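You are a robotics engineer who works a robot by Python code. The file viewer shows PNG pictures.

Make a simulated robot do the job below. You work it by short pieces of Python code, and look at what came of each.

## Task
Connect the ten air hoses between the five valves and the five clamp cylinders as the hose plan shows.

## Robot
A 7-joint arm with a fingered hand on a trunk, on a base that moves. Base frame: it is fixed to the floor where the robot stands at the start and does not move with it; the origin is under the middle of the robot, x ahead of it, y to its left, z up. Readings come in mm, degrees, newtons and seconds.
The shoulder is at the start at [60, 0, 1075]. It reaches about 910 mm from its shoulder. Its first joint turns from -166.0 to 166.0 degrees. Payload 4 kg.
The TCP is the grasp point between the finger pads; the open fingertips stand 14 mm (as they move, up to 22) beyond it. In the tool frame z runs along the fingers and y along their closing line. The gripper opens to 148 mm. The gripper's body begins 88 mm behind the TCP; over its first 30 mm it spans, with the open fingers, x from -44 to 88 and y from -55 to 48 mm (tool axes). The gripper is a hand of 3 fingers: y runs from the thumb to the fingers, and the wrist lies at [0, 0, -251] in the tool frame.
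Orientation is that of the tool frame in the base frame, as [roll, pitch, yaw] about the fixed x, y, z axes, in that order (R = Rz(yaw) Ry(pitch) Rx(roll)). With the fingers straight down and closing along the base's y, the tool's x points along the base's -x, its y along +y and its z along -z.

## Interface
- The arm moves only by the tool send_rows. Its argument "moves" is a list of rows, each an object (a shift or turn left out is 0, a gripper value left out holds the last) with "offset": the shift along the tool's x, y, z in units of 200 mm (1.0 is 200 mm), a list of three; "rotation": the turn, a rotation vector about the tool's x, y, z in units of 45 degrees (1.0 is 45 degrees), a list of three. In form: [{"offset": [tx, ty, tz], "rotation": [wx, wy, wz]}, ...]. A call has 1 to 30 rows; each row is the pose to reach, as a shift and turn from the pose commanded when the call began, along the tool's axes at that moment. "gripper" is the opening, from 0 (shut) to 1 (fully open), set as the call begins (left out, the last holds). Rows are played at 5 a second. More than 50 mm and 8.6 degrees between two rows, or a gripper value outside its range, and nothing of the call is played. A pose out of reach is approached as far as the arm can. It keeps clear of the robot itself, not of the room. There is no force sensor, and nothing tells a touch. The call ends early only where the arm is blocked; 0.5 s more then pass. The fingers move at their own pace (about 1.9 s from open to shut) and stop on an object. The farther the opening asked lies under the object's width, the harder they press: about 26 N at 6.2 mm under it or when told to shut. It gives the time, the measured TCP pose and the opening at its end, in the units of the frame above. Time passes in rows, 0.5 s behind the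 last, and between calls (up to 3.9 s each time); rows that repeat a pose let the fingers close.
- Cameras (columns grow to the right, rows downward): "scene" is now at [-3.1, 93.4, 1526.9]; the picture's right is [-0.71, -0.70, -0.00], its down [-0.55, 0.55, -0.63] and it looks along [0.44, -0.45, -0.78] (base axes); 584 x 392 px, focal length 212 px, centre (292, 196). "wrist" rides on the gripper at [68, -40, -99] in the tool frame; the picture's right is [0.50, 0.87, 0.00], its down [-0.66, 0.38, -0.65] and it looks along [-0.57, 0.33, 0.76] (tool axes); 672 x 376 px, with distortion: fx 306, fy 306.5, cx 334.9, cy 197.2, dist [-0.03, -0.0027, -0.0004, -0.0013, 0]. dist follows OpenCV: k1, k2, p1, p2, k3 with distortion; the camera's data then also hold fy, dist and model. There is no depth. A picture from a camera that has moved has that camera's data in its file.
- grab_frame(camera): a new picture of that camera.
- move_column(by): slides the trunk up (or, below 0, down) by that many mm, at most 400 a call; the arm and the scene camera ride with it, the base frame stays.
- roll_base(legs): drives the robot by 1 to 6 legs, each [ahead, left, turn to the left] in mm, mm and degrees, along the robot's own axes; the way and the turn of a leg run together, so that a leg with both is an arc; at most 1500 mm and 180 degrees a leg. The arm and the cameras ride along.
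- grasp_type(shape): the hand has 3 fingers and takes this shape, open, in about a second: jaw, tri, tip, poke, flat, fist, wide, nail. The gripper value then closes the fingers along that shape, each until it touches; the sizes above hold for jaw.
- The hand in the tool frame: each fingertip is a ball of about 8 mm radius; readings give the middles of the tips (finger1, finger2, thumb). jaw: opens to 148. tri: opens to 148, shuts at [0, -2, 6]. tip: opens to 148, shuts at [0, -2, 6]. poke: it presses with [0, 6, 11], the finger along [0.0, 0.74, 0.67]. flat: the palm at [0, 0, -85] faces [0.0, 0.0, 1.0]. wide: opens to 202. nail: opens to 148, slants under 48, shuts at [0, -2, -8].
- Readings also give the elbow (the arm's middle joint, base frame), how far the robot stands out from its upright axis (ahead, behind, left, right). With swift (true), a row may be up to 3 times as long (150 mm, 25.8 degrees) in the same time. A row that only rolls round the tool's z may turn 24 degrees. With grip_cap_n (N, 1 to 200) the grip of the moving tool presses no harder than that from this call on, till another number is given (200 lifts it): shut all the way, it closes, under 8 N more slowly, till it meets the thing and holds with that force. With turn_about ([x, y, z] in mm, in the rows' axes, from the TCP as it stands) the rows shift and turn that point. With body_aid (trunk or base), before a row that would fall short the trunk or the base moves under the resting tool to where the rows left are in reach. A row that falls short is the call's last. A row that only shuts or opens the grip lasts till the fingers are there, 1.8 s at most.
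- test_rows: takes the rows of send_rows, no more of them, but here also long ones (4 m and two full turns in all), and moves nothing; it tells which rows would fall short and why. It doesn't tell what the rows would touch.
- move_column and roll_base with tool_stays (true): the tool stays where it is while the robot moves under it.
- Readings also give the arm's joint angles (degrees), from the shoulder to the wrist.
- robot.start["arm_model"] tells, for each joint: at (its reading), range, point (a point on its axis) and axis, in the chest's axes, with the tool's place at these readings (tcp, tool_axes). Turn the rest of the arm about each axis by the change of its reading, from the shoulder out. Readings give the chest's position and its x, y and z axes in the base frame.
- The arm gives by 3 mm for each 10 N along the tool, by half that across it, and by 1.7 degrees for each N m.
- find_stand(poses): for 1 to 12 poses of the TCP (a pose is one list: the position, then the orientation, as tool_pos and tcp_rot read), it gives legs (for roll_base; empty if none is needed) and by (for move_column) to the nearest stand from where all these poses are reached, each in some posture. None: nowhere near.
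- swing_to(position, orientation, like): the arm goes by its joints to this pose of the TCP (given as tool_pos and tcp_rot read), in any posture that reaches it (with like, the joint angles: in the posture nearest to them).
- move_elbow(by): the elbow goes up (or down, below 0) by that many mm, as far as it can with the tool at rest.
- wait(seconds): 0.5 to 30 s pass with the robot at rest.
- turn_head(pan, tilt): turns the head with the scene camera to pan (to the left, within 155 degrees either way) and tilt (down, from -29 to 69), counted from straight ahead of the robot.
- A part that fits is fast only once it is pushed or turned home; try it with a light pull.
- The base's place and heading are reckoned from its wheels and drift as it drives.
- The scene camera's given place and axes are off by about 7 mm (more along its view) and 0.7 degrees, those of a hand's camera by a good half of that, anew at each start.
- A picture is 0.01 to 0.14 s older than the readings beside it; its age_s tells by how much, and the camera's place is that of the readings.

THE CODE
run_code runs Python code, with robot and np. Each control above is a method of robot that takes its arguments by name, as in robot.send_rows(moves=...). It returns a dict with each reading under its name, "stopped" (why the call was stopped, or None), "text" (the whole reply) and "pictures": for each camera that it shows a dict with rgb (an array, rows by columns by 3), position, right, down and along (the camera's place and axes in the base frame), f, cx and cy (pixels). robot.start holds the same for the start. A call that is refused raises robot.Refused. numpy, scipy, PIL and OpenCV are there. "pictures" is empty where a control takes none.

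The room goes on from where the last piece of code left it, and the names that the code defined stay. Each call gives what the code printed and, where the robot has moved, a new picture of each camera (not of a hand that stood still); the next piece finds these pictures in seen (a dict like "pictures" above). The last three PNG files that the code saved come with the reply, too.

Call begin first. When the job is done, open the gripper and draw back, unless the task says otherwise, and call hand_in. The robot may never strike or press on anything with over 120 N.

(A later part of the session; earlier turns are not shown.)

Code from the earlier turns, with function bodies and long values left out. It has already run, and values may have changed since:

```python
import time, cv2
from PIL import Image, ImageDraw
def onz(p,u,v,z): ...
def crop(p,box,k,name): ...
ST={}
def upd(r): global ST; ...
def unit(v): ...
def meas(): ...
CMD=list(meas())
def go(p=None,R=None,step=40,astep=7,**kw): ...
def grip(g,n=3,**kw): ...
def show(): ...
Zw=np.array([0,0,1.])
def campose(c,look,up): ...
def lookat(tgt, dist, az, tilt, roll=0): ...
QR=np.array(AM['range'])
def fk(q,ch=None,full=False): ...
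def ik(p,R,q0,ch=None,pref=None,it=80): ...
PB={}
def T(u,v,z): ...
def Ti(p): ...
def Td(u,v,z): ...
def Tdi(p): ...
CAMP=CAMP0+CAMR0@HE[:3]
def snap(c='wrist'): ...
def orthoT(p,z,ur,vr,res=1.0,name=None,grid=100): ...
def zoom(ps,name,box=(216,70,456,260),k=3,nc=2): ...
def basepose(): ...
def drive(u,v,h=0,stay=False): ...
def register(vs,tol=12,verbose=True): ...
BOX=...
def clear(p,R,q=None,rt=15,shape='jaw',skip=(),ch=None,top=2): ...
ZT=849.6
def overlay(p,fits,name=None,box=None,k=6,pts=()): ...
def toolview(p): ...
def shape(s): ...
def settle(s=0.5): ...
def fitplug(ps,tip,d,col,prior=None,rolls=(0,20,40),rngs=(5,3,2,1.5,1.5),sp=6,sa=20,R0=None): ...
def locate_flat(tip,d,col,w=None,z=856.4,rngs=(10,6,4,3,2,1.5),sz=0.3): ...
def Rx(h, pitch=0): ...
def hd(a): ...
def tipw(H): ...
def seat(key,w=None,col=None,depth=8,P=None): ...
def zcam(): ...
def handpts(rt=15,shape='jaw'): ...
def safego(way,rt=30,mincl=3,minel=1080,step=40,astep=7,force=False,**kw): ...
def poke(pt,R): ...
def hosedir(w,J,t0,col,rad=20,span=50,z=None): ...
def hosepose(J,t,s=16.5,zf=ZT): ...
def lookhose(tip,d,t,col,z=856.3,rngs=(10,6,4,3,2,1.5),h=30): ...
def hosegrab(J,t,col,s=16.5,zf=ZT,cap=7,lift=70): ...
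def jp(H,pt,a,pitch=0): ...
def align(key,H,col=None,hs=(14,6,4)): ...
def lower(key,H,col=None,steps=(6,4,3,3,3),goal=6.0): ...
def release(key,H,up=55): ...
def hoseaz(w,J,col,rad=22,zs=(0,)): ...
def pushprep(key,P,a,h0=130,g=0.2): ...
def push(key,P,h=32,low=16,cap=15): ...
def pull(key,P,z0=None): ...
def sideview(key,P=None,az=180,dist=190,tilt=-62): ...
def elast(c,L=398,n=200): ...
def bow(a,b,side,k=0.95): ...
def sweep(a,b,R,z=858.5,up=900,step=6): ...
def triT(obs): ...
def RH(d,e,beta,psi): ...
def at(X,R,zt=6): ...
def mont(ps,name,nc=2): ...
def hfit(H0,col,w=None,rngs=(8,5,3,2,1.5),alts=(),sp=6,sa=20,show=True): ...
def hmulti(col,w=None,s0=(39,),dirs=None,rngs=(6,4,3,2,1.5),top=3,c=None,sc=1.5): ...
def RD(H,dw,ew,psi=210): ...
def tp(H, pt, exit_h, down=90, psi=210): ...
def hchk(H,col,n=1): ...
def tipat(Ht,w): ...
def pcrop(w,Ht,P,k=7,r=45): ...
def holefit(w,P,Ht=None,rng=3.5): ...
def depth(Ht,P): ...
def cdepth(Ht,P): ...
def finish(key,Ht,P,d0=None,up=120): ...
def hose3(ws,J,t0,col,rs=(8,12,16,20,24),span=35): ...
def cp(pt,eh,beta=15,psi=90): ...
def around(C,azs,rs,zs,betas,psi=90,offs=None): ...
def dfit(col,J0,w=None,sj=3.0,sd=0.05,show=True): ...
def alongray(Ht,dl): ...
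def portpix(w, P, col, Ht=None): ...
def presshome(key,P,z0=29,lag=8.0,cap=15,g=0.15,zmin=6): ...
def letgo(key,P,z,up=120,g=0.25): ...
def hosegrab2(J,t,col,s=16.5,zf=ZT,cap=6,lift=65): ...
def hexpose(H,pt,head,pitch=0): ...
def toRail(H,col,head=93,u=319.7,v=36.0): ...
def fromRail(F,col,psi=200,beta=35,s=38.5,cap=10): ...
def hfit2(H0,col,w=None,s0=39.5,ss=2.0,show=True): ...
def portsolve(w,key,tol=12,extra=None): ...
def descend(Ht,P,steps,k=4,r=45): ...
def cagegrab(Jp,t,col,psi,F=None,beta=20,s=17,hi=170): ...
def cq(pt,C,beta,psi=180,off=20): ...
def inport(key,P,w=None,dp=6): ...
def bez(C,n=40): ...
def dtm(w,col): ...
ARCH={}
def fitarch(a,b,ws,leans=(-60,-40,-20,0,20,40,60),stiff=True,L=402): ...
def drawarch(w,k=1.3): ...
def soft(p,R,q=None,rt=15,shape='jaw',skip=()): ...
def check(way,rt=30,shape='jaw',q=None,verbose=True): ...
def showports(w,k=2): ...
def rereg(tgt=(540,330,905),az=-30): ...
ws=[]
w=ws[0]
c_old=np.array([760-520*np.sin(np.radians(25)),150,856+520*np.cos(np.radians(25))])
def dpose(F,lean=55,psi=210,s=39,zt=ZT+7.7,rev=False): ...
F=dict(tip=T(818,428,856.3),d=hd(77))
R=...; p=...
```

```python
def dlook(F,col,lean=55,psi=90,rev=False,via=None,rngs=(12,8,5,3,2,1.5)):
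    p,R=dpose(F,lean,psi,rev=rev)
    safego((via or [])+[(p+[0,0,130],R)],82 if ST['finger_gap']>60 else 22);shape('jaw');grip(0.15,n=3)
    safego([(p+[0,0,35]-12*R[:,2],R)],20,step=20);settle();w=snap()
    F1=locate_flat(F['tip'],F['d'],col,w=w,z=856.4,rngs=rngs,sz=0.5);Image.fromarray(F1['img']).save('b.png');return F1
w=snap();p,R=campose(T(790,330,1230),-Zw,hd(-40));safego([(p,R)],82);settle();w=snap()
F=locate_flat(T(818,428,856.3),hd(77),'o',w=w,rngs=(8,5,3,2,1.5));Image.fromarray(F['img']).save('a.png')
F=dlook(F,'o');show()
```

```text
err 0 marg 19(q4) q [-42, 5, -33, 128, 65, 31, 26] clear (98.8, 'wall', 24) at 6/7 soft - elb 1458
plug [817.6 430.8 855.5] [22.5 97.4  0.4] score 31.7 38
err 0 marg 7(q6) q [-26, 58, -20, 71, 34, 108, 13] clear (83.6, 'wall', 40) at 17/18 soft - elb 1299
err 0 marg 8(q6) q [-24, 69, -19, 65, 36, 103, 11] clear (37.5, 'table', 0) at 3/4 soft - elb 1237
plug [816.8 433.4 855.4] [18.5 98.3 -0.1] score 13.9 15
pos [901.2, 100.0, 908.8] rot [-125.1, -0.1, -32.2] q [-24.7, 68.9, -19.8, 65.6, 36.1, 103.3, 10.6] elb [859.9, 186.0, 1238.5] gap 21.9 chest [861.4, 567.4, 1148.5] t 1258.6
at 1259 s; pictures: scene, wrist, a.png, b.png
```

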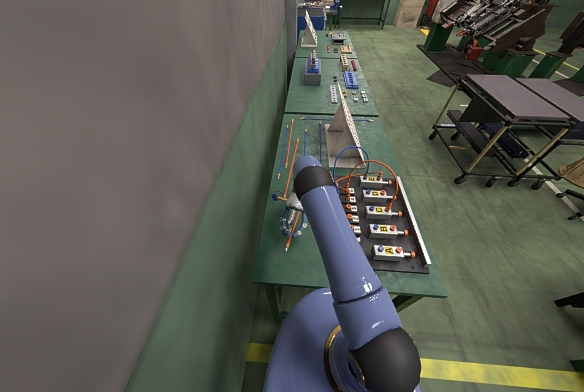

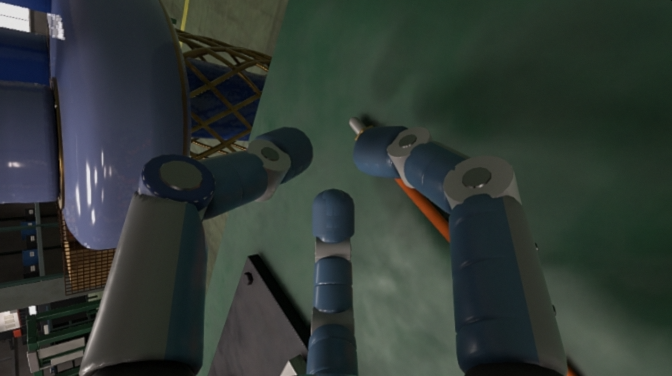

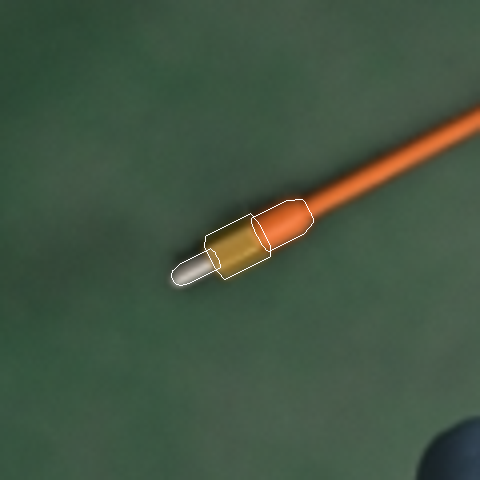

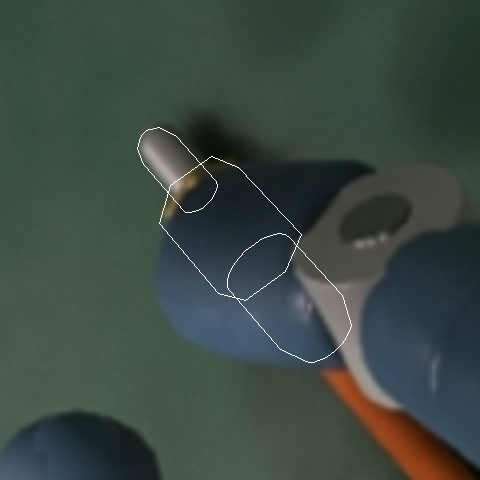

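```python
F0=dict(tip=T(817.3,432,856.3),d=hd(77));p,R=dpose(F0,55,90)
safego([(p+[0,0,16]-22*F0['d'],R)],20,step=10);settle()
F=locate_flat(F0['tip'],F0['d'],'o',rngs=(6,4,3,2,1.5),sz=0.5);Image.fromarray(F['img']).save('b.png')
```

```text
err 0 marg 11(q6) q [-23, 74, -19, 60, 36, 104, 11] clear (11.6, 'table', 0) at 1/2 soft - elb 1209
plug [818.5 429.3 855.7] [21.4 97.7  1.1] score 55.1 67
at 1260 s; pictures: scene, wrist, b.png
```

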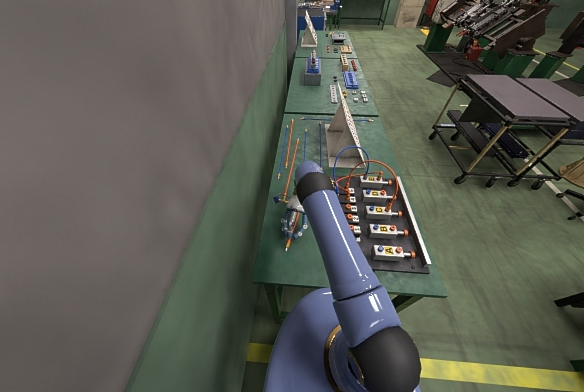

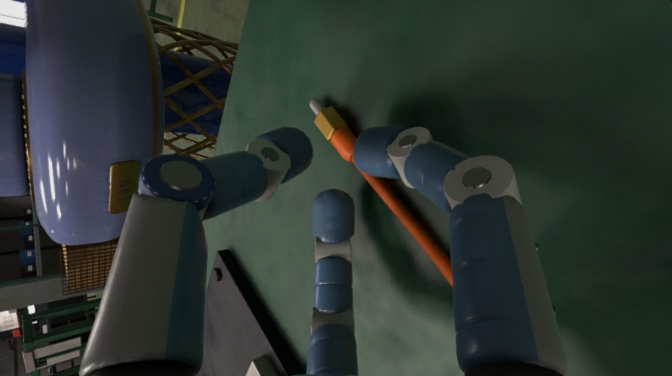

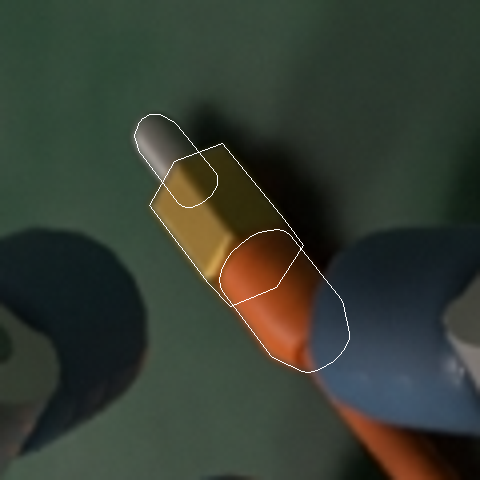

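```python
def dgrab(F,lean=55,psi=90,rev=False,s=38,cap=10,lift=15,dz=0):
    p,R=dpose(F,lean,psi,s=s,rev=rev);p=p+[0,0,dz]
    go(p+[0,0,12],R,step=8);go(p,R,step=4);settle();w0=snap();print('lag',Tdi(meas()[0]-CMD[0]),ST['fingertips'])
    print(grip(0,n=6,grip_cap_n=cap));w1=snap();print('lag',Tdi(meas()[0]-CMD[0]))
    go(p+[0,0,lift],R,step=3);settle(1);w2=snap();print(ST['finger_gap'],ST['fingertips'])
    zoom([w0,w1,w2],'a.png',(250,70,430,250),3.2,3);return w2
w2=dgrab(F)
```

```text
lag [ 1.8 -0.8  2.2] [[15.7, 7.5, 6.4], [-16.8, 7.9, 5.6], [1.1, -18.8, 6.0]]
(4.5, [[10.1, 3.2, 5.2], [-9.0, 3.3, 5.6], [0.4, -3.4, 4.2]])
lag [0.2 0.9 2.5]
4.4 [[10.4, 4.6, 4.8], [-9.0, 3.3, 5.6], [0.4, -3.4, 4.2]]
at 1268 s; pictures: scene, wrist, a.png
```

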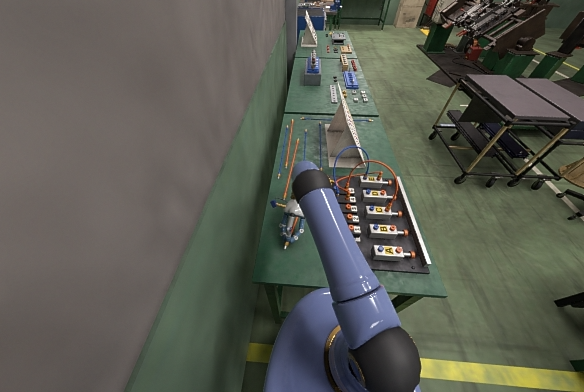

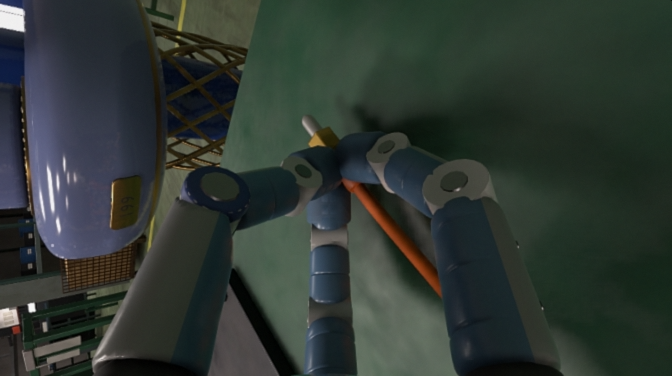

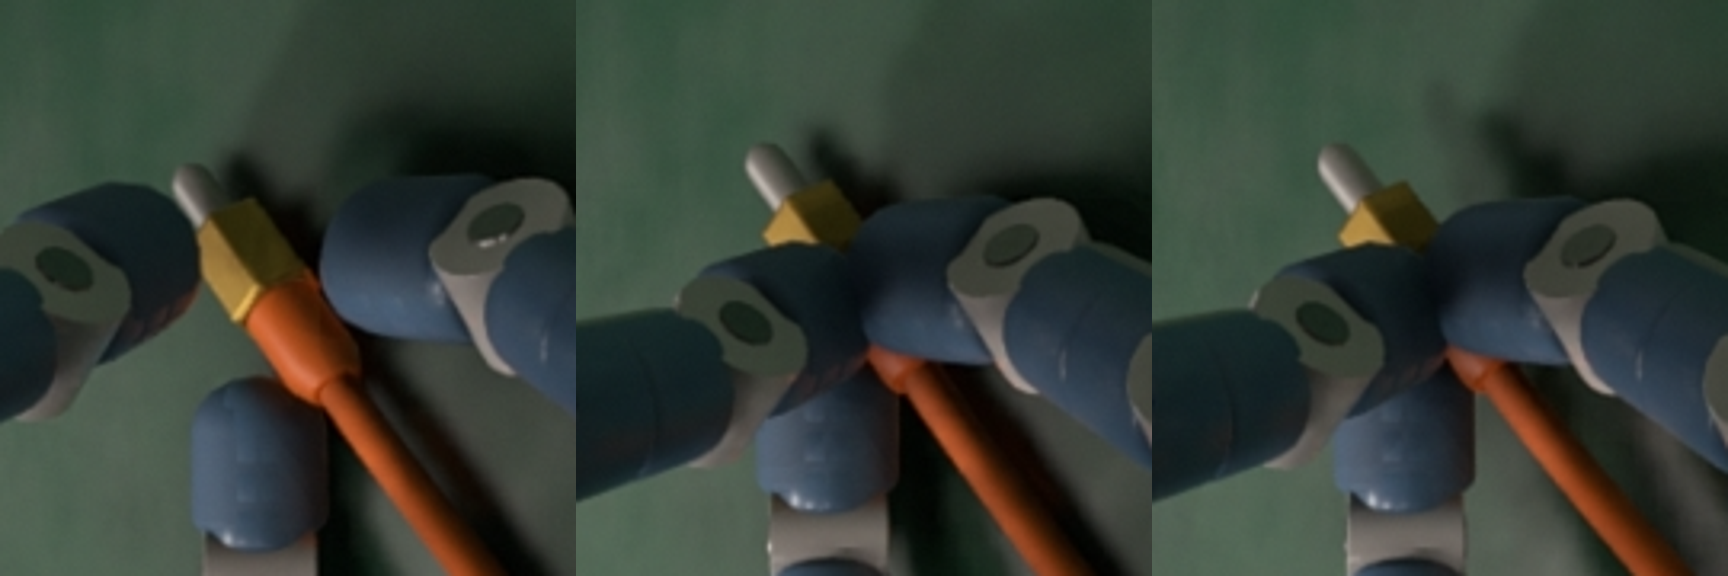

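```python
def hfit3(H0,col,w=None,s0=38,ss=2.5,show=True,spread=0.12,ij=(0,1)):
    # pinch between two fingers ij: axis equally far from both
    w=snap() if w is None else w;tv=toolview(w);f=np.array(w['tips'],float)[list(ij)];c=f.mean(0);best=None
    def pr(t,d):
        r=np.linalg.norm(np.cross(f-t,d),axis=1);return np.r_[(r[0]-r[1])/0.8,(r.mean()-10.3)/1.0,((t-c)@d-s0)/ss]
    for dd in ([0,0,0],[spread,0,0],[-spread,0,0],[0,spread,0],[0,-spread,0]):
        d=unit(H0['d']+dd);F=fitplug([tv],H0['tip']-39*H0['d']+39*d,d,col,rngs=(6,4,3,2,1.5),rolls=(0,30),sp=6,sa=20,prior=pr)
        if F and (best is None or F['score']>best['score']): best=F
    F=best;F['img']=overlay(tv,[F],k=4);F['w']=w;F['J']=F['tip']-46*F['d']
    if show: print('hold tip',F['tip'],'d',F['d']*100,'s %.1f'%((F['tip']-c)@F['d']),'rho',np.linalg.norm(np.cross(np.array(w['tips'])-F['tip'],F['d']),axis=1),'score',F['score'],F['n'],'world',Tdi(tipw(F)[1]*100),'gap',ST['finger_gap'])
    return F
d=unit([0,-0.62,0.78]);H=dict(tip=np.array([0.5,6,5])+38*d,d=d)
H=hfit3(H,'o',w2);ims=[H['img']]
go(CMD[0]+[0,0,45],step=6);settle(2);H=hfit3(H,'o');ims.append(H['img']);print(ST['fingertips'])
print(grip(0,n=4,grip_cap_n=16));settle(1);H=hfit3(H,'o');ims.append(H['img'])
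mont(ims,'a.png',3)
```

```text
hold tip [  2.2 -17.6  37.6] d [  3.4 -68.4  72.9] s 38.4 rho [11.4 12.  12.5] score 35.5 45 world [25.  95.8 14.3] gap 4.4
hold tip [  2.3 -19.   36.3] d [  3.8 -72.6  68.7] s 38.1 rho [11.6 12.1 13.9] score 38.4 46 world [25.1 94.7 20.1] gap 4.4
[[10.4, 4.6, 4.8], [-9.0, 3.3, 5.6], [0.3, -4.1, 3.1]]
(4.0, [[10.4, 4.6, 4.8], [-9.0, 3.3, 5.6], [0.0, -3.8, 2.6]])
hold tip [  2.7 -19.5  35.9] d [  5.2 -73.9  67.2] s 38.1 rho [11.8 12.  14. ] score 39.4 46 world [26.4 93.9 22. ] gap 4.0
at 1273 s; pictures: scene, wrist, a.png
```

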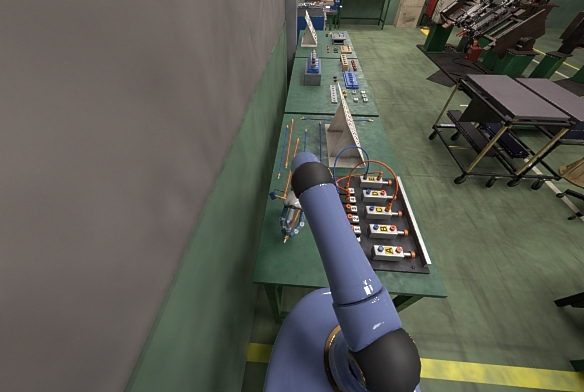

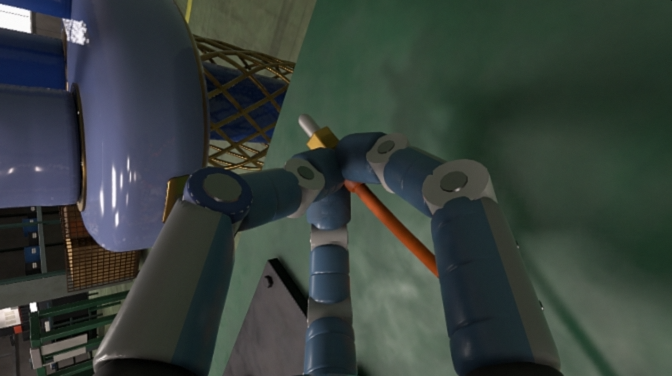

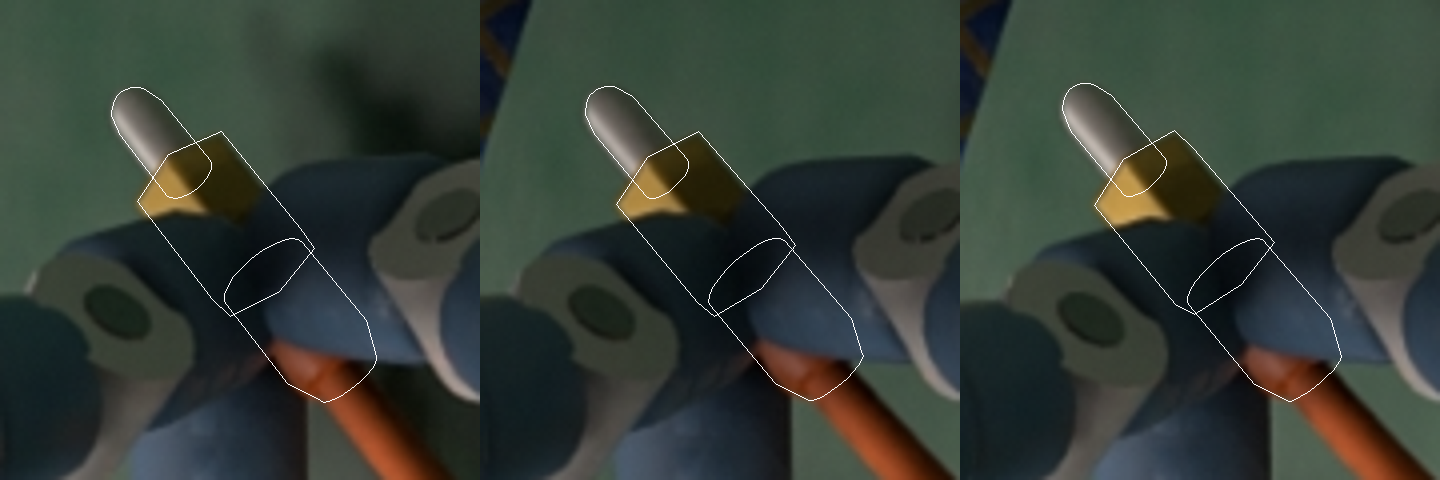

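```python
PSI=90;ims=[]
for pt,dn in (((815,440,895),5),((812,440,880),35),((808,435,872),60),((805,430,868),85)):
    safego([tp(H,pt,-103,dn,PSI)],12,step=10,astep=4);settle(0.5);H=hfit3(H,'o');ims.append(H['img']);print(ST['fingertips'])
    if ST['finger_gap']<2 or H['score']<20: break
mont([cv2.resize(i,None,fx=0.9,fy=0.9) for i in ims],'a.png',4);show()
```

```text
err 0 marg 17(q6) q [-36, 55, -25, 87, 32, 83, 9] clear (44.7, 'table', 0) at 3/4 soft - elb 1272
hold tip [  3.2 -20.2  34.6] d [  5.7 -76.   64.7] s 37.6 rho [11.4 12.2 12.3] score 37.6 45 world [22.9 97.2 -5.2] gap 3.7
[[10.4, 4.6, 4.8], [-9.0, 3.3, 5.6], [0.0, -2.0, 3.1]]
err 0 marg 32(q4) q [-57, 37, -34, 115, 28, 44, 18] clear (44.9, 'table', 0) at 0/7 soft - elb 1332
hold tip [  5.6 -22.8  31.3] d [ 11.9 -82.9  54.6] s 37.0 rho [11.6 12.4 12.2] score 22.8 27 world [ 26.4  84.  -47.4] gap 4.1
[[10.4, 4.6, 4.8], [-9.0, 3.3, 5.6], [0.0, -2.0, 3.1]]
err 0 marg 19(q4) q [-96, 46, -55, 128, 19, 22, 49] clear (29.9, 'wall', 40) at 6/7 soft - elb 1367
hold tip [  2.7 -22.2  32.9] d [  4.5 -80.4  59.2] s 37.5 rho [11.5 12.1 12. ] score 15.5 18 world [  2.7  47.1 -88.2] gap 4.1
[[10.4, 4.6, 4.8], [-9.0, 3.3, 5.6], [0.0, -2.0, 3.1]]
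pos [917.0, 143.1, 912.3] rot [153.6, 10.8, -37.3] q [-95.4, 45.5, -54.6, 128.5, 19.3, 22.1, 48.5] elb [1079.5, 424.3, 1367.6] gap 4.1 chest [860.7, 568.1, 1146.8] t 1280.8
at 1281 s; pictures: scene, wrist, a.png
```

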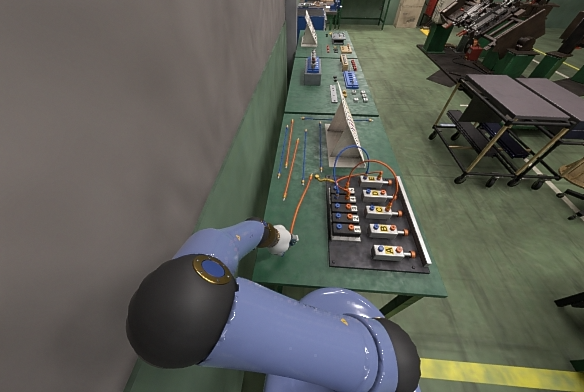

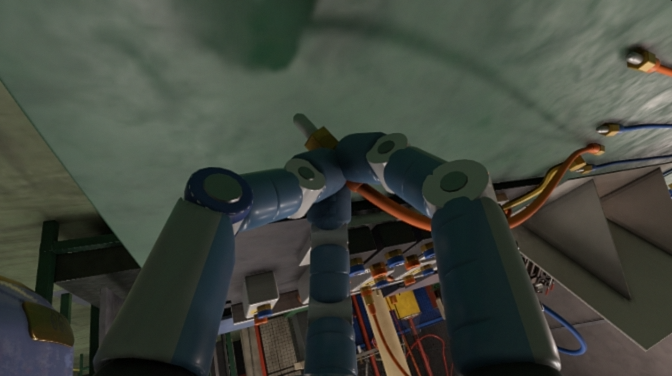

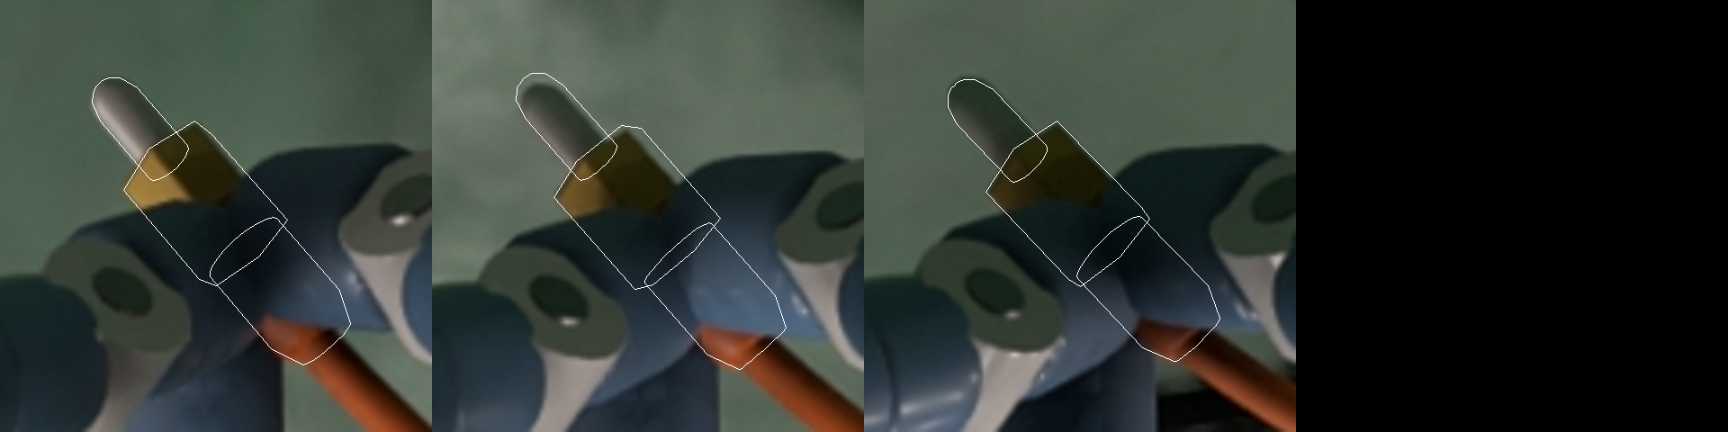

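```python
safego([tp(H,(808,438,880),-103,30,PSI),tp(H,(790,450,882),-100,0,PSI)],12,step=10,astep=4);show()
upd(robot.move_elbow(by=100));show()
safego([tp(H,(720,520,882),-90,0,PSI),tp(H,(695,558,882),-85,0,PSI)],12,step=10,astep=4);settle();print(ST['finger_gap']);s=snap('scene')
orthoT(s,856,(600,930),(-100,600),0.6,'a.png',50)
```

```text
err 0 marg 20(q4) q [-34, 54, -23, 91, 29, 78, 6] clear (28.3, 'table', 0) at 13/14 soft - elb 1318
pos [887.3, 138.3, 898.5] rot [-143.5, 3.6, -26.3] q [-34.1, 53.5, -23.0, 91.0, 28.6, 78.1, 6.3] elb [901.0, 226.1, 1322.4] gap 4.0 chest [860.7, 568.2, 1146.8] t 1284.6
pos [889.4, 137.1, 897.1] rot [-143.6, 3.7, -26.4] q [-30.4, 52.6, -17.5, 90.8, 24.9, 76.5, 9.3] elb [888.1, 225.6, 1324.7] gap 4.0 chest [861.7, 569.3, 1147.6] t 1285.4
err 0 marg 28(q4) q [-33, 41, -19, 119, 16, 60, -5] clear (28.3, 'table', 0) at 0/6 soft - elb 1334
4.0
at 1289 s; pictures: scene, wrist, a.png
```

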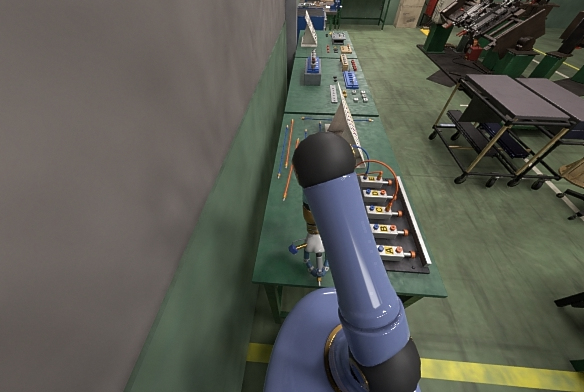

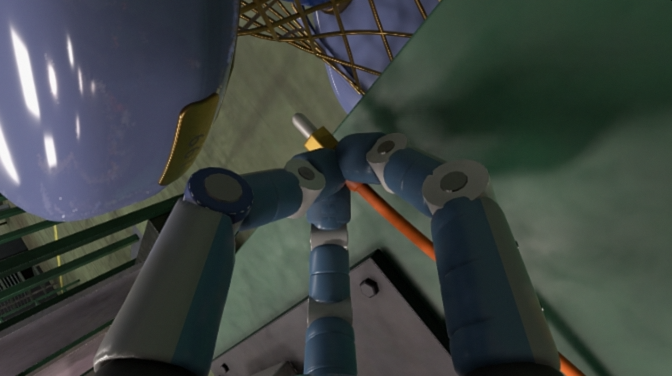

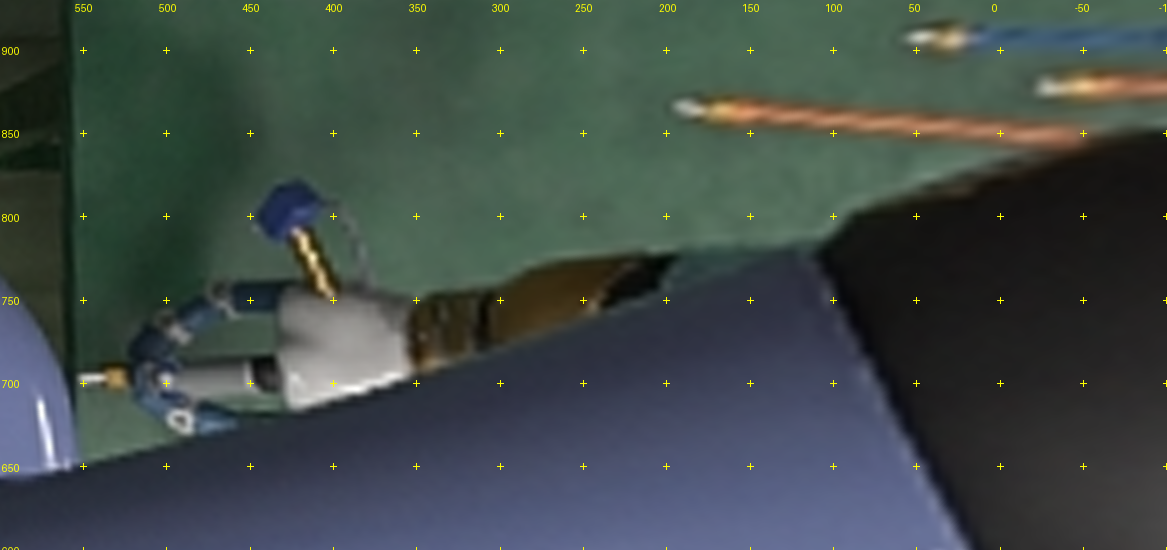

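```python
safego([tp(H,(790,548,880),-98,0,PSI),tp(H,(872,522,876),-108,0,PSI)],12,step=10,astep=4)
safego([tp(H,(872,522,858),-108,0,PSI)],12,step=4,mincl=-2);grip(0.17,n=4);go(CMD[0]+[0,0,40],step=8);go(CMD[0]+Td(-40,-40,120),step=20)
safego([(T(760,250,1080),Rx(hd(-20)))],24);grip(1.0,n=3)
p,R=campose(T(760,300,1260),-Zw,hd(-10));safego([(p,R)],82);settle();wa=snap();orthoT(wa,856,(600,930),(-100,600),0.6,'a.png',50)
```

```text
err 0 marg 30(q4) q [-38, 48, -13, 103, 33, 67, 19] clear (19.5, 'wall', 40) at 7/8 soft - elb 1348
err 0 marg 45(q4) q [-38, 50, -13, 102, 34, 65, 18] clear (4.3, 'table', 0) at 0/1 soft - elb 1336
err 0 marg 30(q6) q [-34, 34, -27, 80, 16, 70, 25] clear (64.8, 'wall', 40) at 0/9 soft - elb 1409
err 0 marg 42(q4) q [-17, 17, -22, 105, 53, 66, 9] clear (112.2, 'wall', 40) at 0/10 soft - elb 1416
at 1306 s; pictures: scene, wrist, a.png
```

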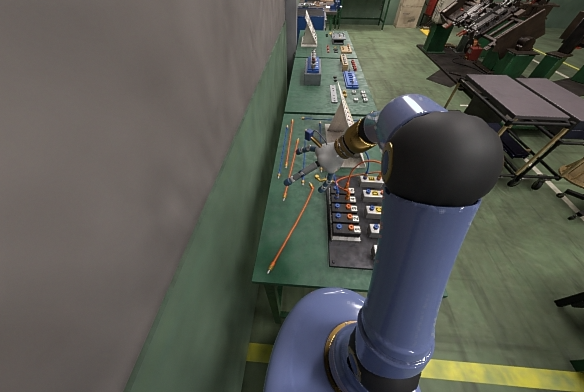

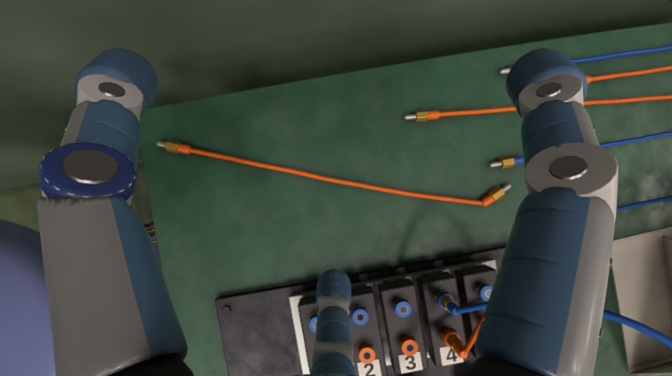

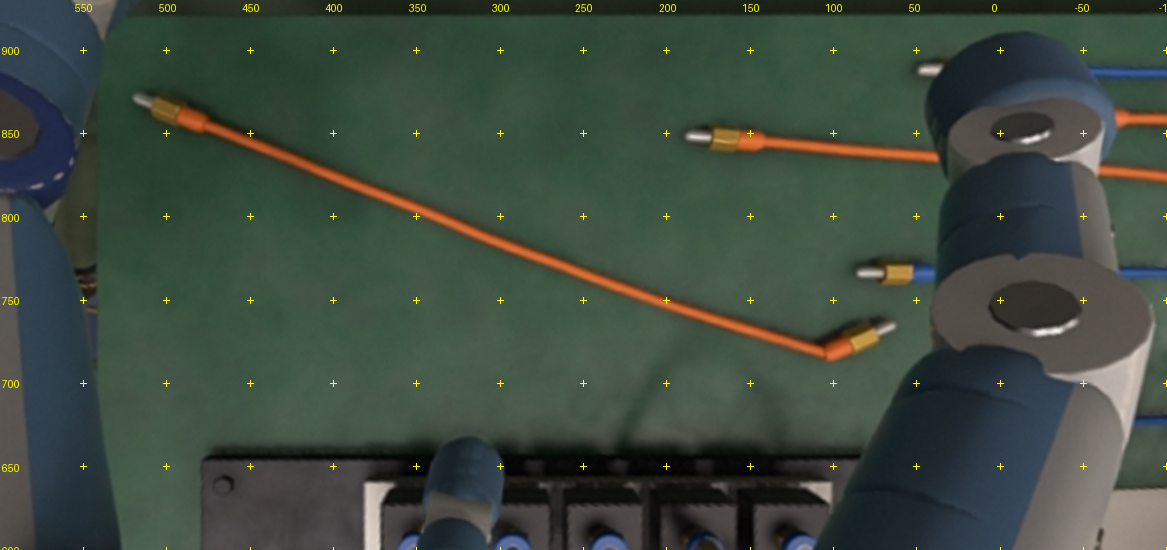

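```python
def los(p,R,key):
    c=Ti(p+R@CAMP);X=PB[key];S=c+(X-c)*np.linspace(0.05,1,20)[:,None]
    return round(min(float(np.linalg.norm(S[:,None]-Q[None],axis=2).min()) for Q in ARCH.values()))
def ikq(p,R,like=None):
    # nominal elbow-up posture
    sh=fk(np.array(ST['joint angles']),None,True)[2][1];wv=p-251*R[:,2]-sh;best=None
    h=np.radians(ST['robot x, y, heading'][2]);az=np.degrees(np.arctan2(wv[1],wv[0])-h);az=(az+180)%360-180
    for q7 in (-120,0,120):
        q0=np.array([-az,40,0,90,0,50,q7]);q,e,a=ik(p,R,q0,pref=q0*[1,1,1,1,1,1,0]+[0,0,0,0,0,0,q7],it=60)
        m=np.minimum(q-QR[:,0],QR[:,1]-q).min();sc=max(e,a)*50+abs(q[2])+max(0,15-m)*5
        if best is None or sc<best[0]: best=(sc,q,max(e,a),m)
    return best[1:]
def rate(p,R,key,rt,shp,lab='',skip=()):
    q,e,m=ikq(p,R);print(lab,'err %.0f marg %.0f q7 %.0f'%(e,m,q[6]),clear(p,R,q,rt,shp,skip=(key,),top=1),soft(p,R,q,rt,shp,skip)[:2],'los',los(p,R,key))
Hn=dict(J=np.array([16,-3,-5.]));X=PB['3o']
for a in (-30,-60,-90,-120,-150,-180):
    for pi in (18,5):
        rate(*jp(Hn,(X[0],X[1],X[2]+39),a,pi),'3o',12,'nail',(a,pi))
```

```text
(-30, 18) err 0 marg 50 q7 45 [(10.5, '4o', 3)] [(17, 'Eo4o', 5), (22, 'Eb4b', 7)] los 50
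(-30, 5) err 0 marg 57 q7 24 [(13.1, '4o', 3)] [(19, 'Eo4o', 3), (32, 'Eb4b', 7)] los 52
(-60, 18) err 0 marg 43 q7 67 [(11.3, '4o', 5)] [(16, 'Eo4o', 5), (19, 'Eb4b', 40)] los 35
(-60, 5) err 0 marg 57 q7 65 [(16.1, '4o', 3)] [(22, 'Eo4o', 5), (39, 'Co5o', 7)] los 44
(-90, 18) err 0 marg 40 q7 89 [(21.5, '4o', 5)] [(6, 'Eb4b', 40), (18, 'Co5o', 36)] los 27
(-90, 5) err 0 marg 57 q7 90 [(25.8, '4o', 3)] [(28, 'Eb4b', 40), (31, 'Co5o', 40)] los 35
(-120, 18) err 0 marg 42 q7 112 [(32.6, '4b', 29)] [(-27, 'Co5o', 40), (35, 'Eb4b', 31)] los 15
(-120, 5) err 0 marg 56 q7 115 [(33.8, '4b', 29)] [(-5, 'Co5o', 40), (40, 'Eb4b', 30)] los 30
(-150, 18) err 0 marg 38 q7 134 [(23.9, '4b', 27)] [(9, 'Co5o', 41), (26, 'Eb4b', 31)] los 33
(-150, 5) err 0 marg 33 q7 139 [(22.0, '4b', 27)] [(1, 'Co5o', 40), (24, 'Eb4b', 31)] los 35
(-180, 18) err 0 marg 17 q7 155 [(15.2, '4o', 27)] [(21, 'Eo4o', 27), (23, 'Co5o', 41)] los 46
(-180, 5) err 0 marg 22 q7 150 [(13.8, '4o', 27)] [(20, 'Co5o', 40), (20, 'Eo4o', 27)] los 44
at 1306 s; pictures: none, as the robot has not moved
```

```python
t=hd(-107);c,R=hosepose(T(717,104,856),t)
safego([(T(760,200,1100),Rx(hd(-60))),(c+Td(30,20,150),R)],82);shape('nail');grip(0.16,n=2)
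F,J,t=lookhose(T(735,63,856.3),hd(-66),t,'o');Image.fromarray(F['img']).save('b.png');show()
```

```text
err 0 marg 34(q6) q [-26, 62, -37, 47, 33, 79, 106] clear (99.7, 'supply', 0) at 19/20 soft - elb 1282
err 0 marg 38(q6) q [-21, 73, -33, 44, 34, 70, 104] clear (-5.8, 'supply', 0) at 5/6 soft (23, 'Eb4b', 36) elb 1215
Traceback (most recent call last):
  File "code183", line 3, in <module>
    F,J,t=lookhose(T(735,63,856.3),hd(-66),t,'o');Image.fromarray(F['img']).save('b.png');show()
          ~~~~~~~~^^^^^^^^^^^^^^^^^^^^^^^^^^^^^^^
  File "code82", line 15, in lookhose
    safego([(c+[0,0,h],R)],20,step=25,gripper=0.16);settle()
    ~~~~~~^^^^^^^^^^^^^^^^^^^^^^^^^^^^^^^^^^^^^^^^^
  File "code80", line 12, in safego
    if not force and (e[0]>2 or e[2]<mincl or e[3]<minel): raise RuntimeError('unsafe path')
                                                           ^^^^^^^^^^^^^^^^^^^^^^^^^^^^^^^^^
RuntimeError: unsafe path
at 1313 s; pictures: scene, wrist
```

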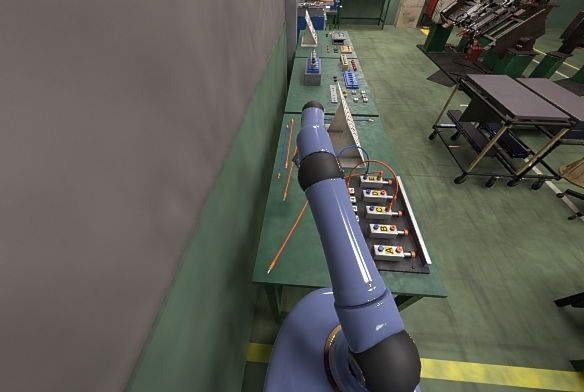

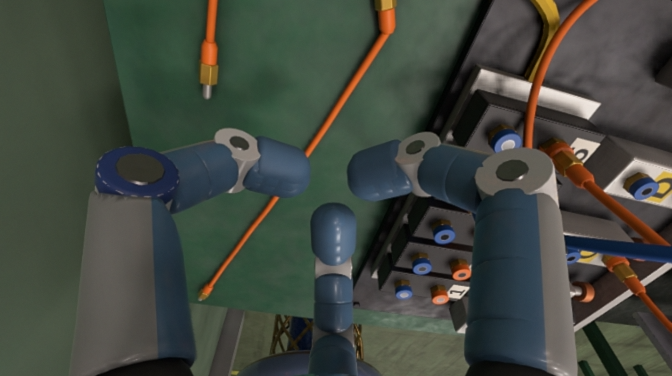

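```python
BOX['supply']=((588,660),(38,112),(850,885));BOX['supply2']=((660,694),(26,56),(850,874));BOX['post']=((686,709),(13,37),(850,868));BOX['valves']=((533,646),(104,382),(858,900))
F,J,t=lookhose(T(735,63,856.3),hd(-66),t,'o');Image.fromarray(F['img']).save('b.png');show()
c,R=hosepose(J,t);check([(c,R)],20,'nail');print(clear(c,R,None,20,'nail',skip=('table',),top=3))
```

```text
err 0 marg 38(q6) q [-21, 73, -33, 44, 34, 70, 104] clear (18.9, 'supply', 5) at 5/6 soft (23, 'Eb4b', 36) elb 1215
plug [734.5  63.  857.2] [ 39.9 -91.6   2.8] score 116.1 146
hose dir change -3.0 width 19
J [716.1 105.2 855.9] t [-34.2 -94.    0. ]
pos [731.7, -114.9, 881.0] rot [-179.7, 0.1, -125.7] q [-21.5, 72.8, -34.6, 45.6, 35.8, 69.3, 102.3] elb [834.3, 181.2, 1217.4] gap 22.9 chest [861.5, 569.3, 1147.8] t 1315.0
err 0 marg 41(q4) q [-21, 77, -35, 43, 37, 68, 106] clear (-0.8, 'table', 0) at 1/2 soft (27, 'Eb4b', 36) elb 1196
[(2.2, 'supply', 7), (16.4, 'board', 5), (20.5, 'supply2', 7)]
at 1315 s; pictures: scene, wrist, b.png
```

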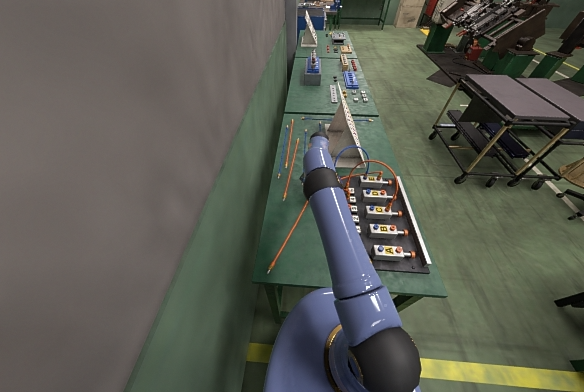

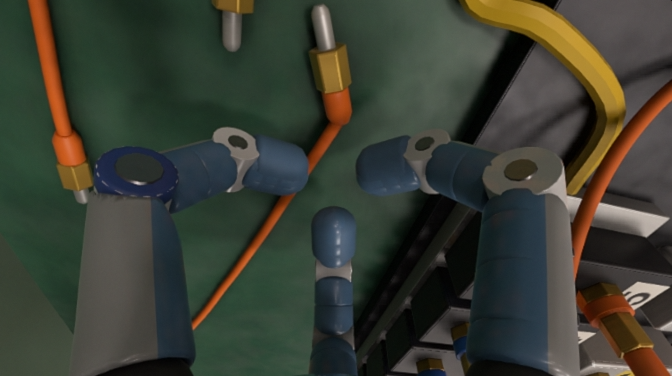

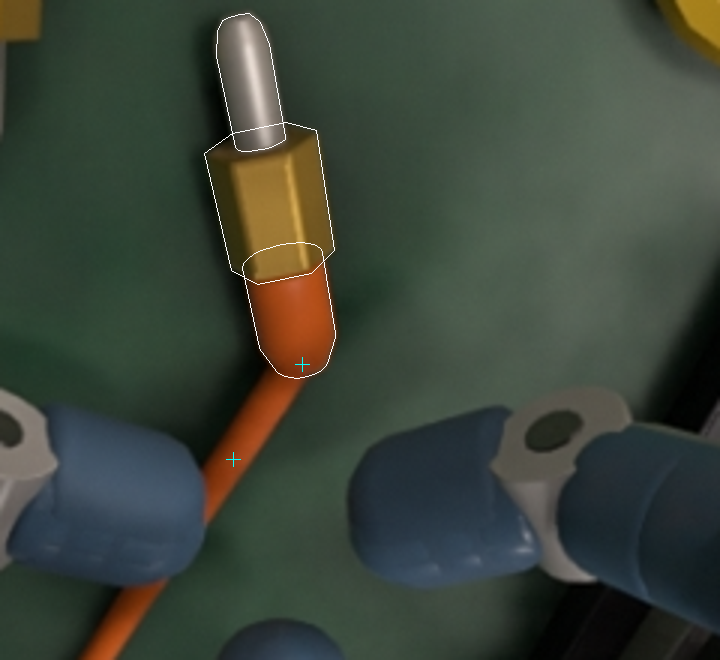

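```python
import inspect
s=snap('scene');w=snap()
Image.fromarray(s['rgb']).resize((1168,784),Image.LANCZOS).save('a.png');Image.fromarray(w['rgb']).resize((1344,752),Image.LANCZOS).save('b.png')
print(Ti(J),Tdi(t),Ti(CMD[0]),ST['joints'] if 'joints' in ST else ST.keys())
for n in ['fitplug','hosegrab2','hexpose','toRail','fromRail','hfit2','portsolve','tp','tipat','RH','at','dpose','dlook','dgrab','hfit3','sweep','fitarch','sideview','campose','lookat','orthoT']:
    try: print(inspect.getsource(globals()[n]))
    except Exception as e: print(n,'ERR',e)
```

```text
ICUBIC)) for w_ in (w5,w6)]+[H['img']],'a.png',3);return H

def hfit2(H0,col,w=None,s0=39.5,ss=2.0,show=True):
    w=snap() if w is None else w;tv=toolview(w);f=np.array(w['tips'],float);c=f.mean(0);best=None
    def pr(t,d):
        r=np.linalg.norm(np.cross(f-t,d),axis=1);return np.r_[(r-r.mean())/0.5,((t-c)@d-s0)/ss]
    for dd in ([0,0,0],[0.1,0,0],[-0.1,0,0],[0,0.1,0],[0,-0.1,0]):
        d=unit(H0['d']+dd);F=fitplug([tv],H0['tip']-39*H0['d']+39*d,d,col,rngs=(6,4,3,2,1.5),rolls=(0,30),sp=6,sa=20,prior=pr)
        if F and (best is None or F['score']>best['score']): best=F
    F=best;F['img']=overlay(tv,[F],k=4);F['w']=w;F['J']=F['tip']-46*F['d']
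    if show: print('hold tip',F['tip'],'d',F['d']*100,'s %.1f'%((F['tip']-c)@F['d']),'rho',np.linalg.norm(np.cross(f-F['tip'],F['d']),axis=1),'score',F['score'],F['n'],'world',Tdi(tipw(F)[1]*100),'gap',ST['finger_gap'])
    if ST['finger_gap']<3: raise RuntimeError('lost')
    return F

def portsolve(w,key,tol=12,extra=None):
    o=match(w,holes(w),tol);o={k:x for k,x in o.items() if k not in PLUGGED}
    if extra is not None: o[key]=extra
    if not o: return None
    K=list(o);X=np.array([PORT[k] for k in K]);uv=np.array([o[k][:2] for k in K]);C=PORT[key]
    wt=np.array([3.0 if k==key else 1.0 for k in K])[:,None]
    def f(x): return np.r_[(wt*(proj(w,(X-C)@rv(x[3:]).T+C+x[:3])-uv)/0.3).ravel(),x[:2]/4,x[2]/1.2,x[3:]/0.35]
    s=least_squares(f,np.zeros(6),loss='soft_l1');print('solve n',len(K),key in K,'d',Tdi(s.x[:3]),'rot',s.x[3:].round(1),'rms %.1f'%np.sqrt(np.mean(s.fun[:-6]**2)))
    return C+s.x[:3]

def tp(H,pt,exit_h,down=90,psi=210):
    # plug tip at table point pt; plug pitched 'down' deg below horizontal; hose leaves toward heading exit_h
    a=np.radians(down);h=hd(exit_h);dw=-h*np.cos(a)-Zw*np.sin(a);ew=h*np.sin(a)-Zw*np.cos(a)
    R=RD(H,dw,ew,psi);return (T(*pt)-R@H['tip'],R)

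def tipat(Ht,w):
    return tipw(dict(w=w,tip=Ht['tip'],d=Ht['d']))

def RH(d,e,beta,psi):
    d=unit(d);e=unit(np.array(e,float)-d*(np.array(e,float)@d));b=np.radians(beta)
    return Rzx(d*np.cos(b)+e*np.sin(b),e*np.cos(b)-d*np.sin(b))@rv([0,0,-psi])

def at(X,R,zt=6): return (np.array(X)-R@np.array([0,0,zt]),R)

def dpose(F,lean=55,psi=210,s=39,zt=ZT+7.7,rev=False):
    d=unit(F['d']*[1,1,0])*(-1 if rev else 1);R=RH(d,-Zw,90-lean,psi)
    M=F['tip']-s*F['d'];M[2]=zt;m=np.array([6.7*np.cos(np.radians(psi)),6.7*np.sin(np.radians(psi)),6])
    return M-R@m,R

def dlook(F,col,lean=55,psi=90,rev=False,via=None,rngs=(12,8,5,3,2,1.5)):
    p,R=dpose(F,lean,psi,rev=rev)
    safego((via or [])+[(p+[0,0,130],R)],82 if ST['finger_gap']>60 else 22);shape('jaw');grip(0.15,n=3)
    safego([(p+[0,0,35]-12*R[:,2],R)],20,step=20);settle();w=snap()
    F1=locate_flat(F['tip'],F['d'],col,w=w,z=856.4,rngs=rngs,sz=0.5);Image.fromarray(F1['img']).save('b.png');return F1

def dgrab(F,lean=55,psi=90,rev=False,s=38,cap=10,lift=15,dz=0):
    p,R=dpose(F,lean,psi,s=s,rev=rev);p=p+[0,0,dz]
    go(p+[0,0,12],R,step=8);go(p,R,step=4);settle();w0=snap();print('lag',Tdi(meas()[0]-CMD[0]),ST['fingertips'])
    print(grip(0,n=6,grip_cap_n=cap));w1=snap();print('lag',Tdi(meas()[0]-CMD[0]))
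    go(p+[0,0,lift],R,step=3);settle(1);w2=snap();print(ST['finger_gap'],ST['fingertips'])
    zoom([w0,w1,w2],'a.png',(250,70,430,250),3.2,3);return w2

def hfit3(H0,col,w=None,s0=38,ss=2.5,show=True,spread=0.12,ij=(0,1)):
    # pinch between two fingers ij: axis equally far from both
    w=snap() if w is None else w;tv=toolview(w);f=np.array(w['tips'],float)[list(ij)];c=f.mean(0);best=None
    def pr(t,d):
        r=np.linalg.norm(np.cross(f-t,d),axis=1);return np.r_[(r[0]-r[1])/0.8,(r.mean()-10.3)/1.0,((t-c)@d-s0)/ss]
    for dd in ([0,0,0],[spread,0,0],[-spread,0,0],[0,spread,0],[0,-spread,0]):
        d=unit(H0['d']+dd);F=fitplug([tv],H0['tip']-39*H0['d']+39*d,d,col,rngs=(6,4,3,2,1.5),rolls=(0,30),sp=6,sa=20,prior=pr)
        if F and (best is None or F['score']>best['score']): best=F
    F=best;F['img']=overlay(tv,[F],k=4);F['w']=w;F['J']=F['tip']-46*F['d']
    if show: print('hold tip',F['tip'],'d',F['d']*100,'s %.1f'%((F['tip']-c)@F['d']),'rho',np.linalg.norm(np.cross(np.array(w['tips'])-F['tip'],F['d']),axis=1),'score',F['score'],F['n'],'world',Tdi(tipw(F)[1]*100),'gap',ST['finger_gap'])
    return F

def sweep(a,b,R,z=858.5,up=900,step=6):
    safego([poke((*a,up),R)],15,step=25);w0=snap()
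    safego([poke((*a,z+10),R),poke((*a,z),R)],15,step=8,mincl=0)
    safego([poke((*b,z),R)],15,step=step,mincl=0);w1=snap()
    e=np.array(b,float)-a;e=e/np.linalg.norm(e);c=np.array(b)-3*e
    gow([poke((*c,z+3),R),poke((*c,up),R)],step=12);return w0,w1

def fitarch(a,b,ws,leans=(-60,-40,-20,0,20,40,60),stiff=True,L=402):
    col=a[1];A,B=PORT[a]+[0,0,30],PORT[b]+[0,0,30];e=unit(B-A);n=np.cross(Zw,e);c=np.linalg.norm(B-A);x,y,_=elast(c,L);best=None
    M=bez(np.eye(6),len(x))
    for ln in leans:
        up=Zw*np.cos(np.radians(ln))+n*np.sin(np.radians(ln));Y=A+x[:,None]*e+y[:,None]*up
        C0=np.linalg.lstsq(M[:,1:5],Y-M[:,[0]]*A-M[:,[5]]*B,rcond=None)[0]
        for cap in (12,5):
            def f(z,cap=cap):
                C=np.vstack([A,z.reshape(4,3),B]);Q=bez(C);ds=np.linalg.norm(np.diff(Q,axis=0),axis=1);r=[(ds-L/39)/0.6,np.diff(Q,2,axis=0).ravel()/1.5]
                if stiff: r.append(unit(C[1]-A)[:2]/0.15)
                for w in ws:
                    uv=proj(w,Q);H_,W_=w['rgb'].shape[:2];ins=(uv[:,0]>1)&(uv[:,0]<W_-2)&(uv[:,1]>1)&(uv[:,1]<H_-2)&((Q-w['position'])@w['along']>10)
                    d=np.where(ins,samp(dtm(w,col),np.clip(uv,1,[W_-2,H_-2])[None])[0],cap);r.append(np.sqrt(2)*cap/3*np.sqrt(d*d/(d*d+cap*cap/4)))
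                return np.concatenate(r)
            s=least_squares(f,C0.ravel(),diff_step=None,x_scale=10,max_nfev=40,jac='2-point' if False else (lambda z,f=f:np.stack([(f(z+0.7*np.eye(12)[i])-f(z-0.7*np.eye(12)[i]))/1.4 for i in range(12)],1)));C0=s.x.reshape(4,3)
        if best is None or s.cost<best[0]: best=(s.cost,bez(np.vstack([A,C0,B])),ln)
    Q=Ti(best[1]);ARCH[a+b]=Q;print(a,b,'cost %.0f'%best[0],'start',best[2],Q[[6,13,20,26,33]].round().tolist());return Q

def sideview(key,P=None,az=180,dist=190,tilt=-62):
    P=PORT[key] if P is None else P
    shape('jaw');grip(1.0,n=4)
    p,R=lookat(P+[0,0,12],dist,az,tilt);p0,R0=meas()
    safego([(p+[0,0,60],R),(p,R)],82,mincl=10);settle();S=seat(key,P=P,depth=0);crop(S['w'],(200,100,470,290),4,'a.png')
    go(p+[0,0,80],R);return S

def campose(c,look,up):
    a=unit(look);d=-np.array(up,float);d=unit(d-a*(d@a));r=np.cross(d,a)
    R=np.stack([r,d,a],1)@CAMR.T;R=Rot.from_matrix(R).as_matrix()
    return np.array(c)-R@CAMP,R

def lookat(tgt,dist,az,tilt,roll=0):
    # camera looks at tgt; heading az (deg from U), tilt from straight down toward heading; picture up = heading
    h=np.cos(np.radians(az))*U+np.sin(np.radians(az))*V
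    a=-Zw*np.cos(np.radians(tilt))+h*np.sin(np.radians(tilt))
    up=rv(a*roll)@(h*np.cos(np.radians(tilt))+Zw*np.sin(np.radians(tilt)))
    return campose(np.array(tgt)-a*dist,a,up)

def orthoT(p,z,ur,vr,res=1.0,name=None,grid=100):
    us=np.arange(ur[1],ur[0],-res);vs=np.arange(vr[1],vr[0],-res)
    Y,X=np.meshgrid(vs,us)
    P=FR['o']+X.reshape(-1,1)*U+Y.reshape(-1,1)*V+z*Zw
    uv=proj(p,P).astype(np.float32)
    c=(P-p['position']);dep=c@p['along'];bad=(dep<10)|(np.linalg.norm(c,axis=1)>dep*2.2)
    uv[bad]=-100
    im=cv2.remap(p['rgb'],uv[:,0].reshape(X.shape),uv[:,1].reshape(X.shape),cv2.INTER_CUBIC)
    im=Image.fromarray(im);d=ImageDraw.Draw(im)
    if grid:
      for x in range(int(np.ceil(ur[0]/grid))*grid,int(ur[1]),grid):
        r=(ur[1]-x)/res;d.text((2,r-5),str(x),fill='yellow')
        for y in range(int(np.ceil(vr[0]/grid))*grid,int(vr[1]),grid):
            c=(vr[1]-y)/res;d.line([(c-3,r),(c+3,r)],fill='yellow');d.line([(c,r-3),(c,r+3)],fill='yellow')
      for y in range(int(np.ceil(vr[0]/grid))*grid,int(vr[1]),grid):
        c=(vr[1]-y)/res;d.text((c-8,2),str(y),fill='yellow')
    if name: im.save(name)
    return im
at 1315 s; pictures: a.png, b.png
```

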